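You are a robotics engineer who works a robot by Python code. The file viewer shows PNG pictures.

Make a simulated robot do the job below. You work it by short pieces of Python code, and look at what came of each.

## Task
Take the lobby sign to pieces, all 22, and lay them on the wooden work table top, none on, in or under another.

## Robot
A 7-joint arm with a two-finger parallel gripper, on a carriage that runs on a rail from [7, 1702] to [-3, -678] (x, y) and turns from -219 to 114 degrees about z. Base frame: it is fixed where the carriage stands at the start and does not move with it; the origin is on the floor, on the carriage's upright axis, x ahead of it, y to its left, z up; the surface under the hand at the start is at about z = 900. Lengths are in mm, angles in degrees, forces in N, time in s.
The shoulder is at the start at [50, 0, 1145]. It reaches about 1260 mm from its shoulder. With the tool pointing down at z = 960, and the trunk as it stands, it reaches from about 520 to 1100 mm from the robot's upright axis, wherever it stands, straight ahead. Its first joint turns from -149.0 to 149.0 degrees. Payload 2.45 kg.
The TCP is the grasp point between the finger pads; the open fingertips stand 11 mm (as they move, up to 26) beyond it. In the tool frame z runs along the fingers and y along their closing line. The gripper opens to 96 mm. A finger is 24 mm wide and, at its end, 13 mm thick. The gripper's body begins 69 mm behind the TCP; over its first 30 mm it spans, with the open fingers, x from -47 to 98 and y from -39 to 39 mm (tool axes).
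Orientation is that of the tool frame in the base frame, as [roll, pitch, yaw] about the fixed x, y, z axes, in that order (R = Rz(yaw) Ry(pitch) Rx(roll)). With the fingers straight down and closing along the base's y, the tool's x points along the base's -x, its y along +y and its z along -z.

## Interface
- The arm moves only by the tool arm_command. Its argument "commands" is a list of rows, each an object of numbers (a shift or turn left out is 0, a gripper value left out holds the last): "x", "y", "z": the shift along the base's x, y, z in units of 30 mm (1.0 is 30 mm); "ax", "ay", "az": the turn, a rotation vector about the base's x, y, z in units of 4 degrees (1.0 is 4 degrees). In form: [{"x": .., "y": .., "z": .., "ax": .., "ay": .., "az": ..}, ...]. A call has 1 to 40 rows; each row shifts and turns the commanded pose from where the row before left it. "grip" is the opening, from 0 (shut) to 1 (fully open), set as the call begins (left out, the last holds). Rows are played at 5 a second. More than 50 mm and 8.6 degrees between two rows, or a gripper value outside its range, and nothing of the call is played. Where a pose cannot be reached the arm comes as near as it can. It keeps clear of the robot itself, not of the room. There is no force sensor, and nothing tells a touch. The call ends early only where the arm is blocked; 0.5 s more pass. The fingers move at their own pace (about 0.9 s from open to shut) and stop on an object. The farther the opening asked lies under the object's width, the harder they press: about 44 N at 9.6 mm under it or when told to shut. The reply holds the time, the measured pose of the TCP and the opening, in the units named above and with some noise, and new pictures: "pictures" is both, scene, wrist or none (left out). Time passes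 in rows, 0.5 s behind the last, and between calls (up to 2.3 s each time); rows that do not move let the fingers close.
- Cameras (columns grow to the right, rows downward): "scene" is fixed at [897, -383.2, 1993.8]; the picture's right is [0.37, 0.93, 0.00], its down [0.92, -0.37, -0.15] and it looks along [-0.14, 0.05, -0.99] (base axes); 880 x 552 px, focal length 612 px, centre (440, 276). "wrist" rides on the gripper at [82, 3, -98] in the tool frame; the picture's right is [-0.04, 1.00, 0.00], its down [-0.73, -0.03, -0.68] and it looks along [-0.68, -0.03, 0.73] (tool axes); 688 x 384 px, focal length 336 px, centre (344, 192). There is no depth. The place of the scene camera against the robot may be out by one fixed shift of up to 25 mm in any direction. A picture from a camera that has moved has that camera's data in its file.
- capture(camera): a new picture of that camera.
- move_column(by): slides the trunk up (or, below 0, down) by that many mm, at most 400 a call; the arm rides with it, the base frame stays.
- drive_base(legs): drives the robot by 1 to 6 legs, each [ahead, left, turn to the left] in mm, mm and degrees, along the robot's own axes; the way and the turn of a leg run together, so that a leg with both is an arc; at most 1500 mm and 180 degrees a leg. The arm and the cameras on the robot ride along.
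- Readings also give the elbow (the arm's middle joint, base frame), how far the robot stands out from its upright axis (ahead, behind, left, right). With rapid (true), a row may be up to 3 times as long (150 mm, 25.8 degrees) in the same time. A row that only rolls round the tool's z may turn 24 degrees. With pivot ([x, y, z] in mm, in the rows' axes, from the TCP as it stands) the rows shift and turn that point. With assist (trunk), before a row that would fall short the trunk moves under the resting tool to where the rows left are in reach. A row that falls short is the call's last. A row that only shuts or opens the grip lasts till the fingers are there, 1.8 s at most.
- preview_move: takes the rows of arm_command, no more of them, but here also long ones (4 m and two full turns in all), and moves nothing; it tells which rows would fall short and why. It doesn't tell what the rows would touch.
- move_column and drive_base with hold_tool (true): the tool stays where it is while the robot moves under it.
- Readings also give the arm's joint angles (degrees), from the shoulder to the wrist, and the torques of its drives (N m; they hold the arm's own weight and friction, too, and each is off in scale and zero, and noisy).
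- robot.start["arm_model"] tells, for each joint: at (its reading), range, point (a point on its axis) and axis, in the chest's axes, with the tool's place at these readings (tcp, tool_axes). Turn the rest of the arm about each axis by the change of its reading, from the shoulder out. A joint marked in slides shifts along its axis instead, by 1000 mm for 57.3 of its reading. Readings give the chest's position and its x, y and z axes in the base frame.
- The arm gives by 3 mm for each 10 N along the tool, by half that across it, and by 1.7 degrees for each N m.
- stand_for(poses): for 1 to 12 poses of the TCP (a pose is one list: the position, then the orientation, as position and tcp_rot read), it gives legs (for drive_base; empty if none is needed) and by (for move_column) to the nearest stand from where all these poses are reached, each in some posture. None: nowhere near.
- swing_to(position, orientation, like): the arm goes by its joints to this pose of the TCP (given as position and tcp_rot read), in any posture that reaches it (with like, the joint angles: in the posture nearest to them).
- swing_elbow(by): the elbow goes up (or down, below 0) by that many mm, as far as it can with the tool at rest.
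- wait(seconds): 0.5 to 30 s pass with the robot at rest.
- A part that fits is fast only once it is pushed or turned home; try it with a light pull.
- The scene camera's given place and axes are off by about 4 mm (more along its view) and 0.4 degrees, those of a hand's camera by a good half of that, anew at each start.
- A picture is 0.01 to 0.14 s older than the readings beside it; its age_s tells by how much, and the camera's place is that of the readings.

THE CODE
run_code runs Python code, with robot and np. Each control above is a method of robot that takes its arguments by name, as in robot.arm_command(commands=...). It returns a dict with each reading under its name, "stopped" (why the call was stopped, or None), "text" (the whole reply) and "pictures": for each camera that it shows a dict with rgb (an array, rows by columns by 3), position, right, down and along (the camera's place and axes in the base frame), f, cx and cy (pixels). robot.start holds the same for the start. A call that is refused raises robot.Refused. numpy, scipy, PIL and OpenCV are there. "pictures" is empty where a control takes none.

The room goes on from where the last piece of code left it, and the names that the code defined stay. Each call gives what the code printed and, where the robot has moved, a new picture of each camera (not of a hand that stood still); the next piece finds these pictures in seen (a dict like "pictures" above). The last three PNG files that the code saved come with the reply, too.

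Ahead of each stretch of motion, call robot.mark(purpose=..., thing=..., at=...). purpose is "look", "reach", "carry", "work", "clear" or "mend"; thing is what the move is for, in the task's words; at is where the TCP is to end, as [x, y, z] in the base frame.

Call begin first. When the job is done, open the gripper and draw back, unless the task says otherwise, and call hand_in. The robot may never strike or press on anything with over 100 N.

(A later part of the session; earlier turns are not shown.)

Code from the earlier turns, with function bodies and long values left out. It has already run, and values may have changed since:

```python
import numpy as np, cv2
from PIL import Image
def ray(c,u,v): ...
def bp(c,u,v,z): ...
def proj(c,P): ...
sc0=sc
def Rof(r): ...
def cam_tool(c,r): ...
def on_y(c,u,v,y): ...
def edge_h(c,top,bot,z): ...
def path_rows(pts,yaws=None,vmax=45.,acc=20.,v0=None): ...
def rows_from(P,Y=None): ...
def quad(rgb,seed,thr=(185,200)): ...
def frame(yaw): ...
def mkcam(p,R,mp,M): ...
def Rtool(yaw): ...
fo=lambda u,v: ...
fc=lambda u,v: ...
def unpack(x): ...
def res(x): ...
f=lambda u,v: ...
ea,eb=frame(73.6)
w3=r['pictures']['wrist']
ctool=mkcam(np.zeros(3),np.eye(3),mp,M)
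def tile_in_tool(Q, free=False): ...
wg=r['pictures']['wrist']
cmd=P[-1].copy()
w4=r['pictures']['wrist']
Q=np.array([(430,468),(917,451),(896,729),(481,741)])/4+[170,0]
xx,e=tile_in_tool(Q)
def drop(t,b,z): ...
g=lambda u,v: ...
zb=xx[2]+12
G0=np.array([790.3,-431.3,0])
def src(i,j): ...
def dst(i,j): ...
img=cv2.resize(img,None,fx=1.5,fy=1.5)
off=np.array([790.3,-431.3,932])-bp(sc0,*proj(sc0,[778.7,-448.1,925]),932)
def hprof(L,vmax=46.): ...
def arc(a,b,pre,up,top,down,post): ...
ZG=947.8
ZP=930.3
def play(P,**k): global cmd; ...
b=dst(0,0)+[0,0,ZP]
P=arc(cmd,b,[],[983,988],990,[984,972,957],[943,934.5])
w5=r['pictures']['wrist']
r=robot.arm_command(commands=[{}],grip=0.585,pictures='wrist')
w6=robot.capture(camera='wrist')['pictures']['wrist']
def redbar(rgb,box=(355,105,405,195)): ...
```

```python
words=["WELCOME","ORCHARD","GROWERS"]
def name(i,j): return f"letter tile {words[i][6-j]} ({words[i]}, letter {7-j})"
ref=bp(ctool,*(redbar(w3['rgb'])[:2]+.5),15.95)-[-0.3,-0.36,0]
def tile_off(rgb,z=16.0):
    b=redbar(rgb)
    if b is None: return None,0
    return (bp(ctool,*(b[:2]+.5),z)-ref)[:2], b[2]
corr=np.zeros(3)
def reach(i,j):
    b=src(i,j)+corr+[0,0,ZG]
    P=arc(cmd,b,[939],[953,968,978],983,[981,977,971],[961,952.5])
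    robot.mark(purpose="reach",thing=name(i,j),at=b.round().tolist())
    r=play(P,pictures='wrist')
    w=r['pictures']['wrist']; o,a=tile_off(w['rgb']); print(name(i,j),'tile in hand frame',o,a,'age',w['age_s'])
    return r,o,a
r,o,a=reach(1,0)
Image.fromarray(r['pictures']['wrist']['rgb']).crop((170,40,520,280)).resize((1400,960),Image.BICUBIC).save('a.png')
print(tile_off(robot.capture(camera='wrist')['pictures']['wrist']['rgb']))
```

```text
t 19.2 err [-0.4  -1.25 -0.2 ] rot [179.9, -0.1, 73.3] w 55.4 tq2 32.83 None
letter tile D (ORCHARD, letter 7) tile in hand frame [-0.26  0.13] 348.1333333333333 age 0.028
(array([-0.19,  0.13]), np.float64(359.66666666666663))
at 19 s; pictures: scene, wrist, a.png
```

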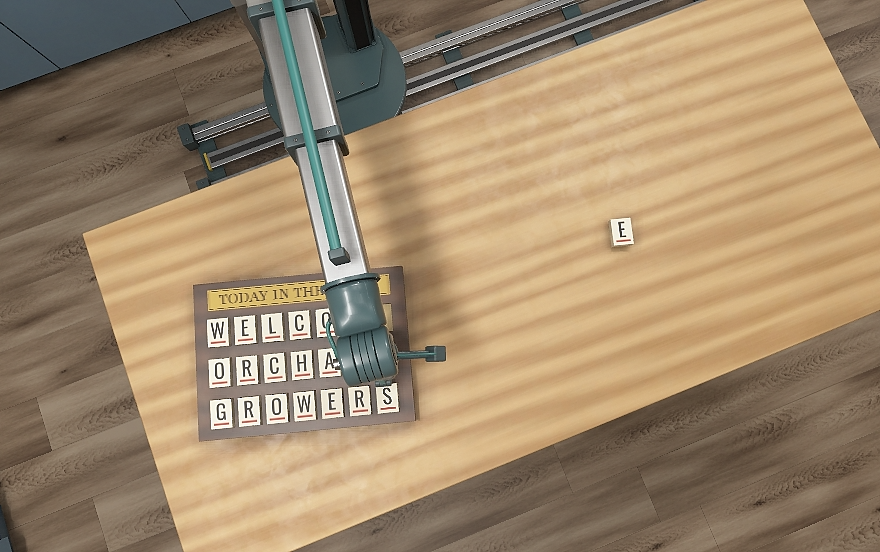

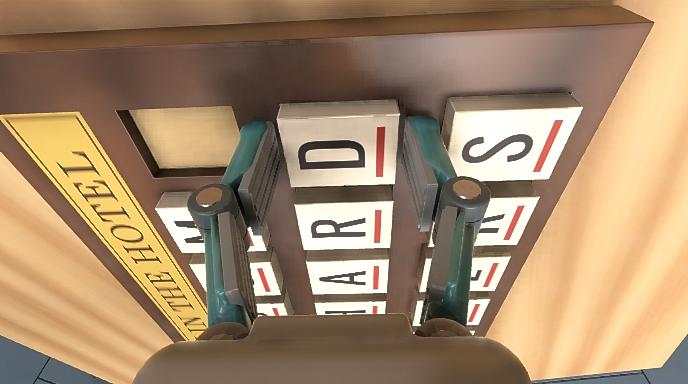

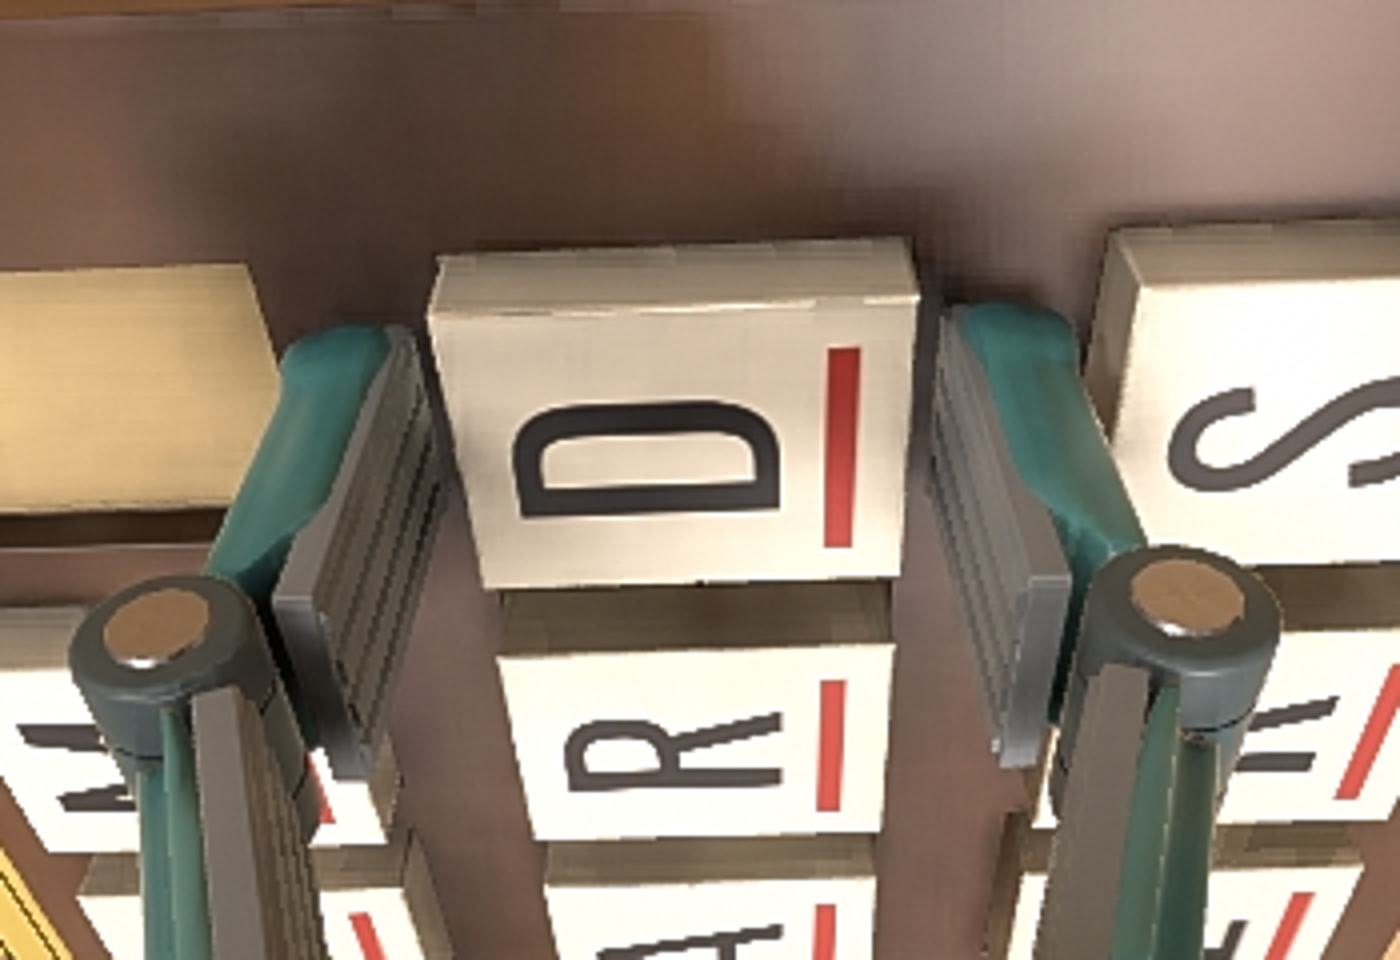

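```python
ZP=930.5
def take(i,j):
    r=robot.arm_command(commands=[{}],grip=0.39); print(' closed',r['t'],r['grip_width'])
    if not 44<r['grip_width']<50: raise RuntimeError('grip')
    b=dst(i,j)+[0,0,ZP]
    robot.mark(purpose="carry",thing=name(i,j),at=b.round().tolist())
    P=arc(cmd,b,[951,957,967],[978,985],988,[983,972,957],[943,934.5])
    r=play(P,pictures='wrist')
    o,a=tile_off(r['pictures']['wrist']['rgb'],17.); print(' held',o,a)
    if not 44<r['grip_width']<50 or o is None or np.abs(o).max()>3.5: raise RuntimeError('held?')
    robot.mark(purpose="clear",thing=name(i,j),at=b.round().tolist())
    r2=robot.arm_command(commands=[{}],grip=0.587,pictures='wrist')
    o,a=tile_off(r2['pictures']['wrist']['rgb'],17.)
    print(' open',r2['t'],r2['grip_width'],'dtq',round(r2['joint torques'][1]-r['joint torques'][1],2),o,a)
    if r2['grip_width']<53: raise RuntimeError('not open')
def reach_ok(i,j):
    global corr
    r,o,a=reach(i,j)
    if o is None or a<250 or abs(o[1])>2 or abs(o[0])>3: raise RuntimeError('centring')
    corr=corr+0.6*(o[0]*ea+o[1]*eb)
    return r
take(1,0); reach_ok(2,0); take(2,0); r=reach_ok(0,1)
```

```text
closed 19.9 47.9
 t 24.5 err [-1.19 -1.04  1.1 ] rot [179.9, -0.2, 73.3] w 47.9 tq2 35.98 None
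 held [ 0.25 -0.12] 322.1
 open 25.2 55.5 dtq 1.93 [-0.31 -0.03] 342.5333333333333
 t 29.2 err [-1.19 -0.69 -1.  ] rot [179.9, -0.1, 73.3] w 55.5 tq2 35.96 None
letter tile S (GROWERS, letter 7) tile in hand frame [-0.15  0.39] 342.26666666666665 age 0.035
 closed 30.2 48.0
 t 34.7 err [-0.61 -0.39  0.8 ] rot [179.9, -0.1, 73.3] w 48.0 tq2 37.53 None
 held [ 0.28 -0.12] 318.3
 open 35.7 55.5 dtq 3.57 [-0.27  0.06] 311.73333333333335
 t 40.0 err [-1.43  0.44  0.3 ] rot [179.9, -0.1, 73.3] w 55.5 tq2 29.55 None
letter tile M (WELCOME, letter 6) tile in hand frame [0.25 0.41] 337.4666666666667 age 0.038
at 40 s; pictures: scene, wrist
```

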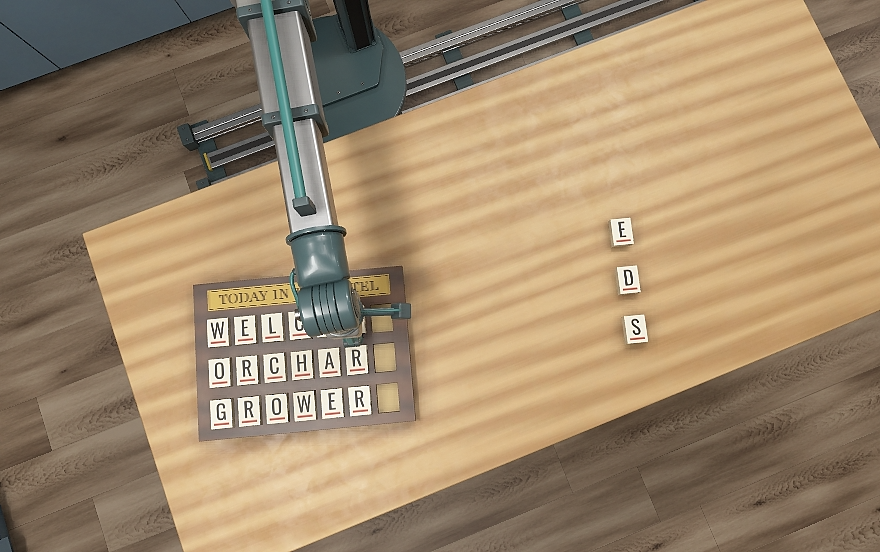

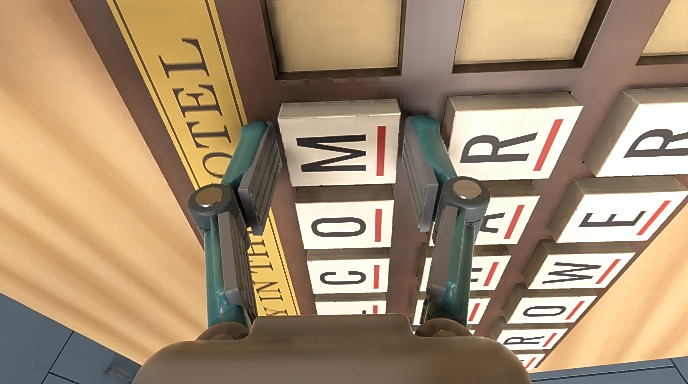

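```python
take(0,1); reach_ok(1,1); take(1,1); reach_ok(2,1); take(2,1); r=reach_ok(0,2); print(corr)
```

```text
closed 40.7 48.2
 t 45.1 err [-1.08  0.39  0.7 ] rot [179.9, -0.1, 73.3] w 48.2 tq2 31.04 None
 held [ 0.24 -0.12] 314.79999999999995
 open 45.8 55.5 dtq 2.39 [-0.26 -1.02] 341.3333333333333
 t 49.9 err [-0.6  -0.08  0.5 ] rot [179.9, -0.1, 73.3] w 55.5 tq2 32.46 None
letter tile R (ORCHARD, letter 6) tile in hand frame [ 0.12 -0.48] 338.0666666666667 age 0.028
 closed 50.6 48.0
 t 55.0 err [ 0.2  -0.36  2.4 ] rot [179.9, -0.2, 73.3] w 48.0 tq2 33.23 None
 held [ 0.08 -0.12] 313.9666666666667
 open 55.5 55.6 dtq 3.02 [-0.69  0.01] 340.20000000000005
 t 59.6 err [-0.04  0.72  0.1 ] rot [179.8, -0.2, 73.3] w 55.6 tq2 35.36 None
letter tile R (GROWERS, letter 6) tile in hand frame [-0.74 -0.28] 345.70000000000005 age 0.036
 closed 60.4 48.0
 t 64.9 err [-0.82 -1.01  1.1 ] rot [179.8, -0.2, 73.3] w 48.0 tq2 36.97 None
 held [-0.34 -0.1 ] 331.5333333333333
 open 65.7 55.6 dtq 2.38 [-1.32  0.06] 339.3666666666667
 t 70.0 err [-1.29 -0.22  0.7 ] rot [179.8, -0.2, 73.3] w 55.6 tq2 29.24 None
letter tile O (WELCOME, letter 5) tile in hand frame [0.95 0.2 ] 327.0 age 0.025
[0.21 0.21 0.  ]
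at 70 s; pictures: scene, wrist
```

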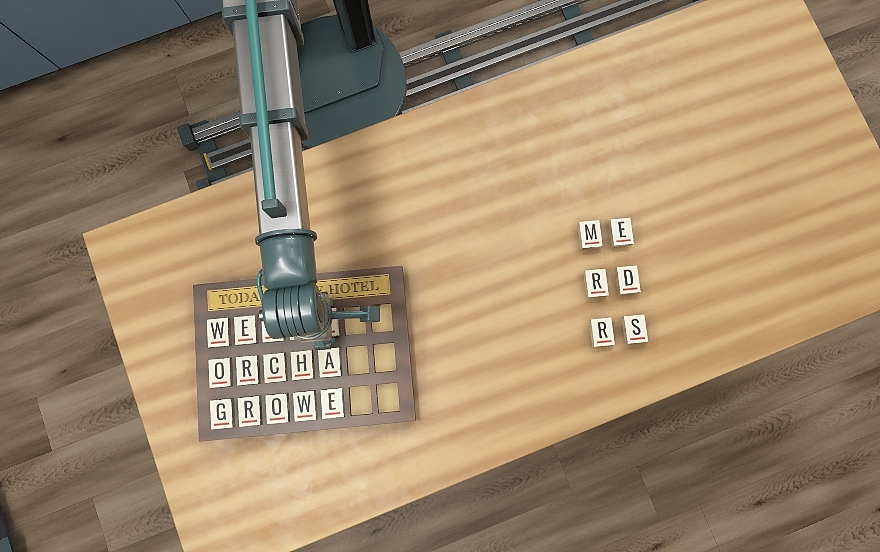

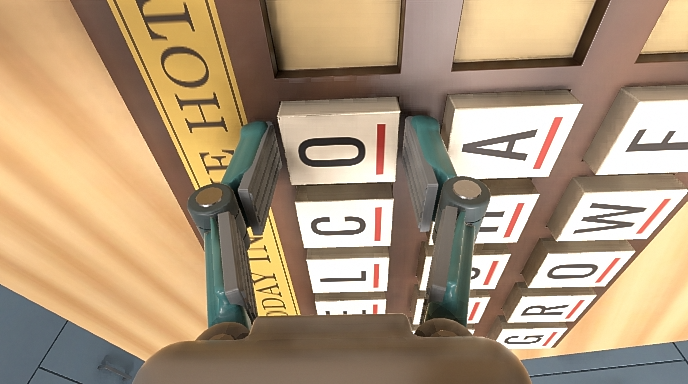

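```python
take(0,2)
for ij in [(1,2),(2,2),(0,3),(1,3),(2,3)]:
    reach_ok(*ij); take(*ij)
r=reach_ok(0,4); print(corr)
```

```text
closed 70.8 47.9
 t 75.2 err [-0.39 -0.42  1.3 ] rot [179.8, -0.2, 73.3] w 47.9 tq2 27.18 None
 held [ 0.93 -0.11] 333.23333333333335
 open 75.9 55.6 dtq 4.45 [-0.66  0.16] 350.93333333333334
 t 80.0 err [-0.46 -0.48  0.2 ] rot [-180.0, 0.0, 73.3] w 55.6 tq2 32.4 None
letter tile A (ORCHARD, letter 5) tile in hand frame [-0.18 -0.13] 332.8666666666666 age 0.032
 closed 80.7 47.9
 t 85.1 err [-0.01  1.42  1.2 ] rot [-180.0, 0.0, 73.3] w 47.9 tq2 32.67 None
 held [-0.08 -0.1 ] 328.9666666666667
 open 85.8 55.6 dtq 2.07 [-0.79  0.06] 339.5
 t 89.9 err [-1.16 -0.55  0.6 ] rot [179.9, 0.0, 73.3] w 55.6 tq2 35.49 None
letter tile E (GROWERS, letter 5) tile in hand frame [-0.23 -0.02] 336.9 age 0.022
 closed 90.6 48.3
 t 94.8 err [ 0.07 -1.43  2.1 ] rot [179.9, 0.0, 73.3] w 48.3 tq2 35.6 None
 held [-0.08 -0.11] 321.73333333333335
 open 95.3 55.4 dtq 2.14 [-0.73 -0.07] 338.79999999999995
 t 99.4 err [-0.64 -0.94  0.4 ] rot [179.9, 0.0, 73.3] w 55.4 tq2 29.59 None
letter tile C (WELCOME, letter 4) tile in hand frame [ 1.12 -1.41] 350.0 age 0.048
 closed 100.1 48.3
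 t 104.4 err [-0.19  0.96  0.8 ] rot [179.8, 0.0, 73.3] w 48.3 tq2 27.37 None
 held [ 0.77 -0.11] 333.0
 open 105.2 55.5 dtq 2.84 [-0.21  0.08] 342.0333333333333
 t 109.3 err [0.79 0.03 0.9 ] rot [179.8, 0.0, 73.3] w 55.5 tq2 32.43 None
letter tile H (ORCHARD, letter 4) tile in hand frame [-0.48  0.02] 343.43333333333334 age 0.038
 closed 110.0 48.0
 t 114.2 err [0.99 0.6  1.6 ] rot [179.9, 0.0, 73.3] w 48.0 tq2 31.18 None
 held [-0.49 -0.12] 320.5333333333333
 open 114.9 55.2 dtq 2.25 [-1.16  0.01] 342.8666666666667
 t 119.0 err [ 0.36 -0.23 -0.9 ] rot [179.9, 0.0, 73.3] w 55.2 tq2 35.41 None
letter tile W (GROWERS, letter 4) tile in hand frame [-0.76 -0.68] 333.26666666666665 age 0.046
 closed 119.8 47.8
 t 124.1 err [ 1.17 -0.85  0.4 ] rot [179.9, 0.0, 73.3] w 47.8 tq2 34.7 None
 held [-0.73 -0.1 ] 326.6
 open 124.9 55.7 dtq 1.54 [-1.38  0.09] 339.06666666666666
 t 129.0 err [-0.35  0.47 -0.3 ] rot [179.9, 0.0, 73.3] w 55.7 tq2 29.19 None
letter tile L (WELCOME, letter 3) tile in hand frame [-0.12  0.21] 333.83333333333337 age 0.036
[-1.06  0.18  0.  ]
at 129 s; pictures: scene, wrist
```

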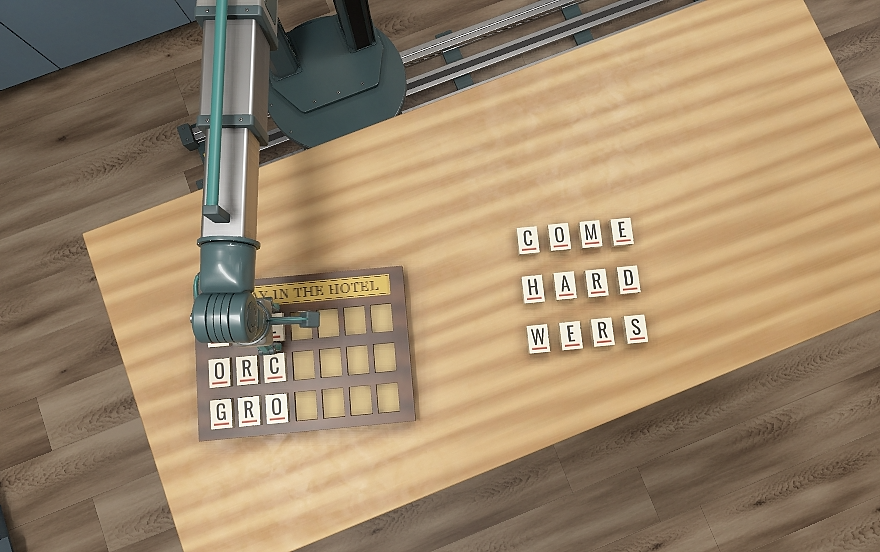

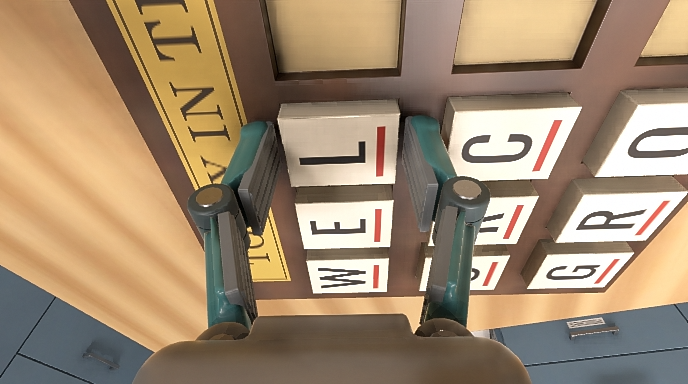

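```python
take(0,4)
for ij in [(1,4),(2,4),(0,5),(1,5),(2,5)]:
    reach_ok(*ij); take(*ij)
r=reach_ok(0,6); print(corr)
```

```text
closed 130.0 48.0
 t 134.2 err [-0.8   0.74  2.1 ] rot [179.9, 0.0, 73.3] w 48.0 tq2 26.38 None
 held [-0.26 -0.1 ] 322.5666666666667
 open 134.9 55.4 dtq 2.16 [-1.56  0.07] 344.4666666666667
 t 139.0 err [ 0.05 -0.47 -0.5 ] rot [179.8, 0.0, 73.3] w 55.4 tq2 32.53 None
letter tile C (ORCHARD, letter 3) tile in hand frame [-0.46 -0.61] 319.9 age 0.043
 closed 139.7 47.8
 t 143.9 err [ 1.68 -0.32  0.9 ] rot [179.8, 0.0, 73.3] w 47.8 tq2 29.83 None
 held [-0.3  -0.11] 323.73333333333335
 open 144.4 56.1 dtq 2.03 [-0.93 -0.03] 340.4666666666667
 t 148.5 err [ 1.88 -1.36  0.1 ] rot [179.8, 0.0, 73.3] w 55.9 tq2 35.31 None
letter tile O (GROWERS, letter 3) tile in hand frame [ 0.57 -0.8 ] 331.4666666666667 age 0.018
 closed 149.5 47.8
 t 153.7 err [ 1.66 -0.97  0.8 ] rot [179.9, 0.0, 73.3] w 47.8 tq2 33.25 None
 held [ 0.74 -0.11] 340.1333333333333
 open 154.3 55.5 dtq 2.34 [-0.12  0.08] 346.9666666666667
 t 158.4 err [ 1.71 -1.64  0.2 ] rot [179.8, 0.0, 73.3] w 55.5 tq2 29.78 None
letter tile E (WELCOME, letter 2) tile in hand frame [ 0.18 -0.01] 337.20000000000005 age 0.042
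 closed 159.4 47.9
 t 163.6 err [ 0.89 -1.68  1.1 ] rot [179.9, -0.1, 73.3] w 47.9 tq2 24.51 None
 held [ 0.06 -0.12] 325.7
 open 164.3 55.7 dtq 2.62 [-0.61  0.02] 346.7
 t 168.4 err [-0.12 -0.49 -0.5 ] rot [179.9, 0.0, 73.3] w 55.7 tq2 32.58 None
letter tile R (ORCHARD, letter 2) tile in hand frame [-0.09  0.68] 319.1666666666667 age 0.049
 closed 169.1 48.2
 t 173.3 err [ 1.07 -0.04  1.  ] rot [179.9, -0.1, 73.3] w 48.2 tq2 27.74 None
 held [ 0.15 -0.11] 335.73333333333335
 open 174.2 55.6 dtq 3.8 [-1.19  0.03] 348.19999999999993
 t 178.1 err [ 1.21 -1.57  1.1 ] rot [179.9, 0.0, 73.3] w 55.6 tq2 35.66 None
letter tile R (GROWERS, letter 2) tile in hand frame [-0.14  0.27] 338.8 age 0.041
 closed 178.8 48.0
 t 183.1 err [-0.05 -0.29  0.5 ] rot [179.8, -0.1, 73.3] w 48.0 tq2 31.78 None
 held [-0.17 -0.09] 341.8333333333333
 open 183.6 55.7 dtq 3.03 [-1.21 -0.04] 341.4
 t 187.7 err [ 1.04  0.04 -0.3 ] rot [179.9, 0.0, 73.3] w 55.7 tq2 30.28 None
letter tile W (WELCOME, letter 1) tile in hand frame [-0.32  0.2 ] 335.40000000000003 age 0.049
[-1.26  0.07  0.  ]
at 188 s; pictures: scene, wrist
```

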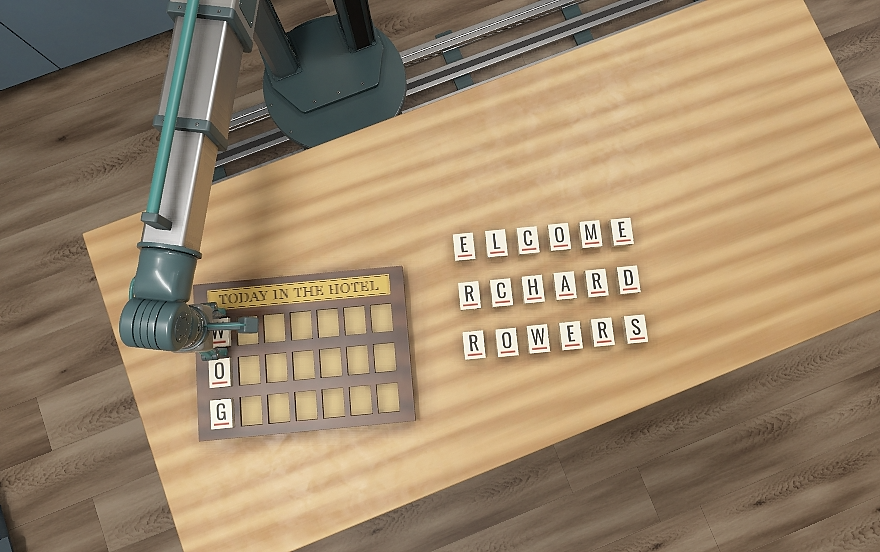

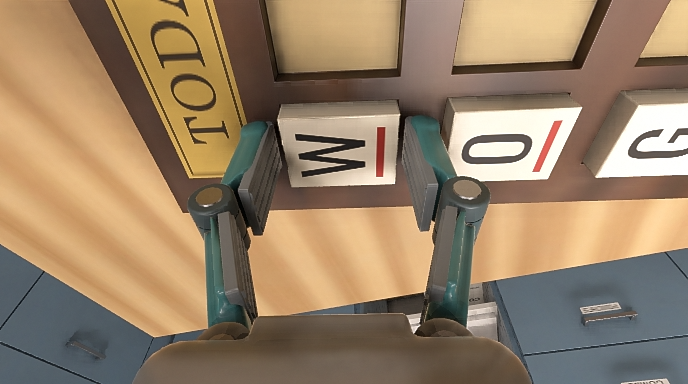

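```python
take(0,6)
for ij in [(1,6),(2,6)]:
    reach_ok(*ij); take(*ij)
```

```text
closed 188.5 48.1
 t 192.8 err [ 0.59 -0.3   1.7 ] rot [179.9, 0.0, 73.3] w 48.1 tq2 24.37 None
 held [-0.3  -0.11] 344.06666666666666
 open 193.5 55.5 dtq 2.45 [-1.02 -0.  ] 336.33333333333337
 t 197.4 err [-0.52  0.01 -0.4 ] rot [179.9, 0.0, 73.3] w 55.5 tq2 32.69 None
letter tile O (ORCHARD, letter 1) tile in hand frame [-0.78  0.7 ] 318.76666666666665 age 0.04
 closed 198.6 47.9
 t 202.8 err [ 0.17 -0.65  2.4 ] rot [179.9, 0.0, 73.3] w 47.9 tq2 29.49 None
 held [-0.59 -0.11] 316.40000000000003
 open 203.6 56.7 dtq 0.58 [-0.91 -0.02] 341.29999999999995
 t 207.5 err [-0.18 -1.27  0.9 ] rot [179.9, 0.0, 73.3] w 56.7 tq2 35.46 None
letter tile G (GROWERS, letter 1) tile in hand frame [0.32 0.28] 339.7333333333333 age 0.03
 closed 208.3 48.1
 t 212.5 err [1.25 0.59 1.9 ] rot [179.8, 0.0, 73.3] w 48.1 tq2 31.68 None
 held [-0.03 -0.1 ] 335.83333333333337
 open 213.3 55.2 dtq 2.67 [-0.77  0.05] 347.4666666666667
at 213 s; pictures: scene, wrist
```

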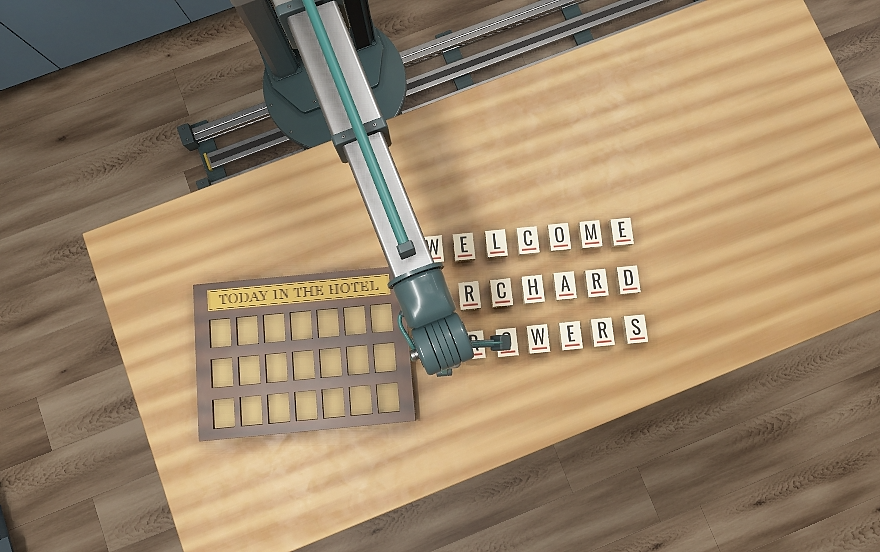

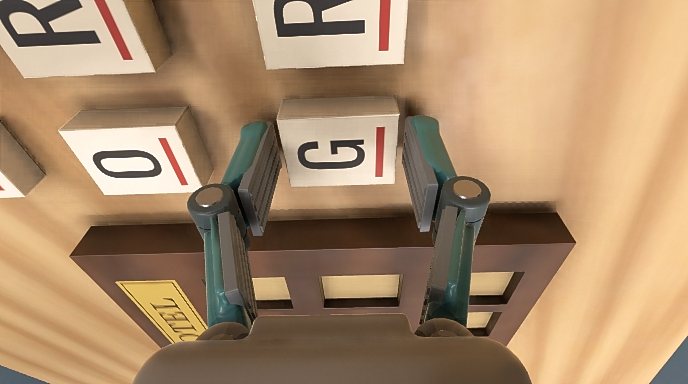

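```python
a=cmd.copy(); b=np.array([640,-340,1110.])
sp=[0,0,.03,.11,.23,.38,.54,.70,.84,.95,1]
zz=[940,958,982,1008,1032,1053,1072,1088,1100,1107,1110]
P=np.array([a]+[[*(a+t*(b-a))[:2],q] for t,q in zip(sp,zz)]); print(np.linalg.norm(np.diff(P,axis=0),axis=1).max())
robot.mark(purpose="clear",thing="lobby sign pieces",at=b.tolist())
r=play(P,grip=1.0,pictures='both')
sc=r['pictures']['scene']
Image.fromarray(sc['rgb']).crop((180,195,670,455)).resize((1470,780),Image.LANCZOS).save('a.png')
```

```text
42.46904527505911
 t 216.0 err [ 0.1  0.1 -0.8] rot [179.8, 0.0, 73.3] w 95.8 tq2 24.27 None
at 216 s; pictures: scene, wrist, a.png
```

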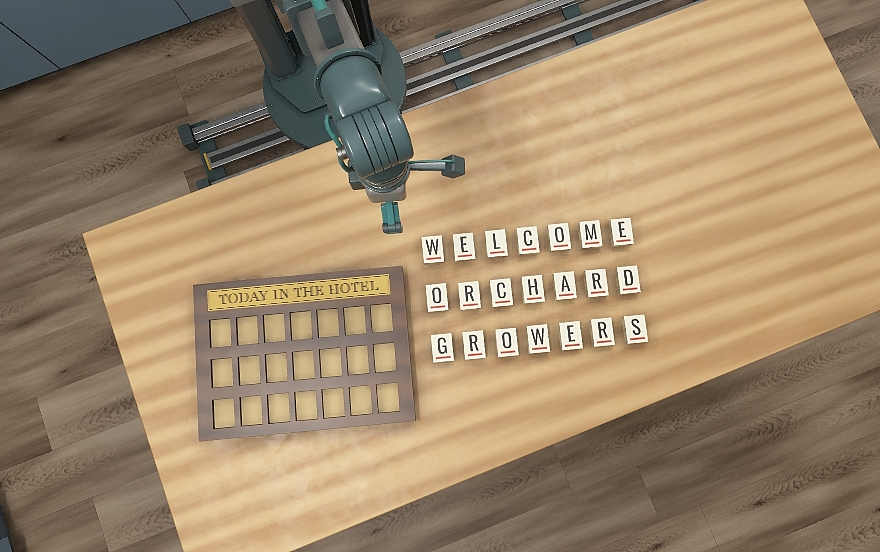

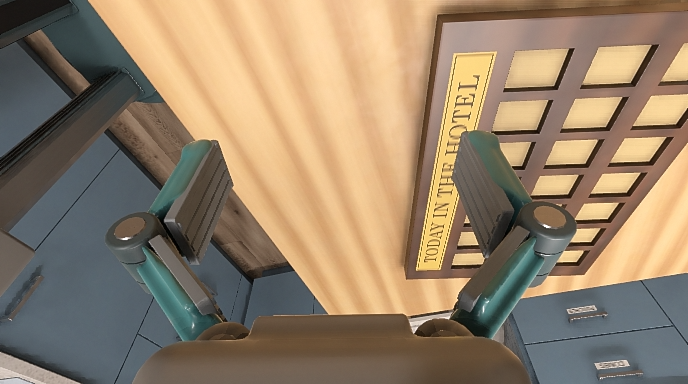

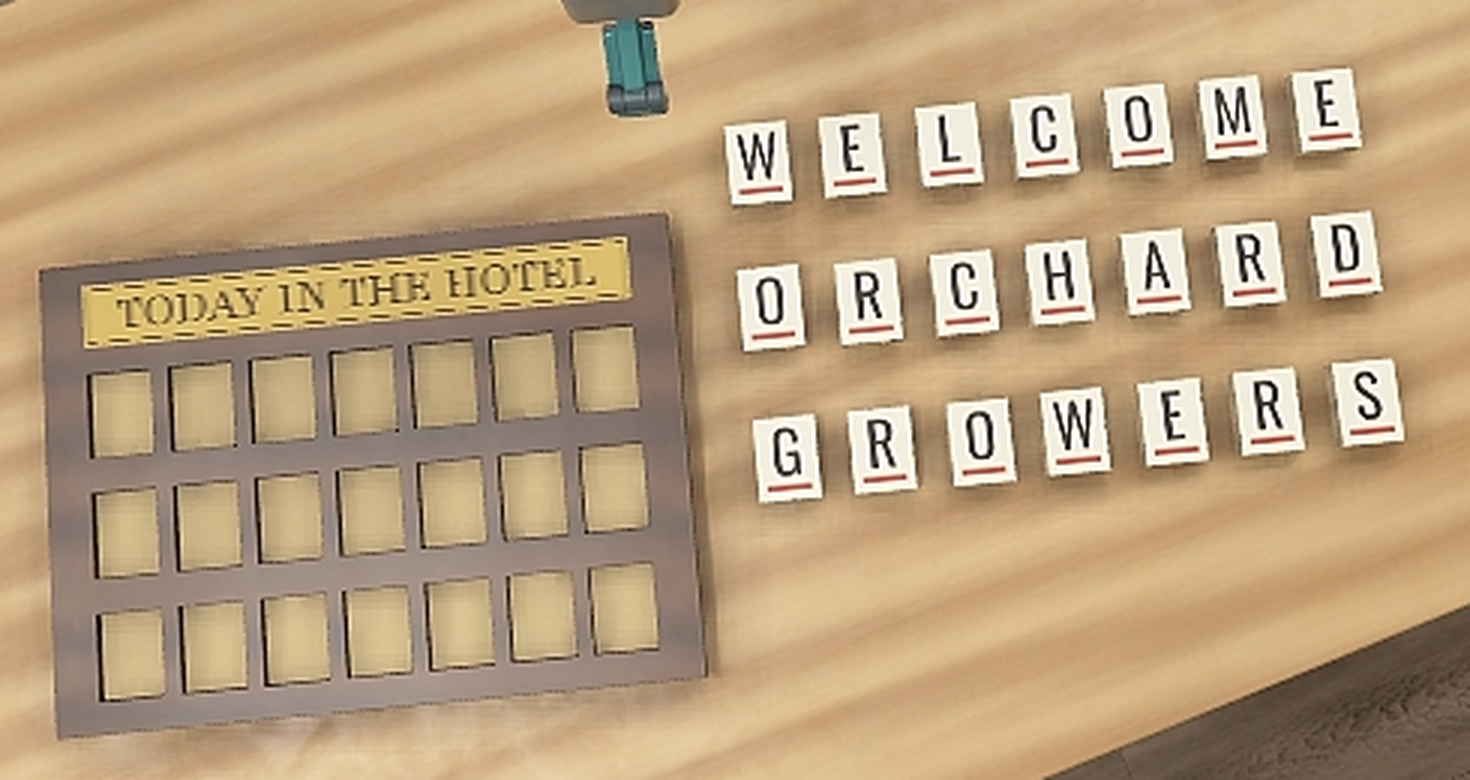

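Request:
hand_in()

```text
Handed in.
```

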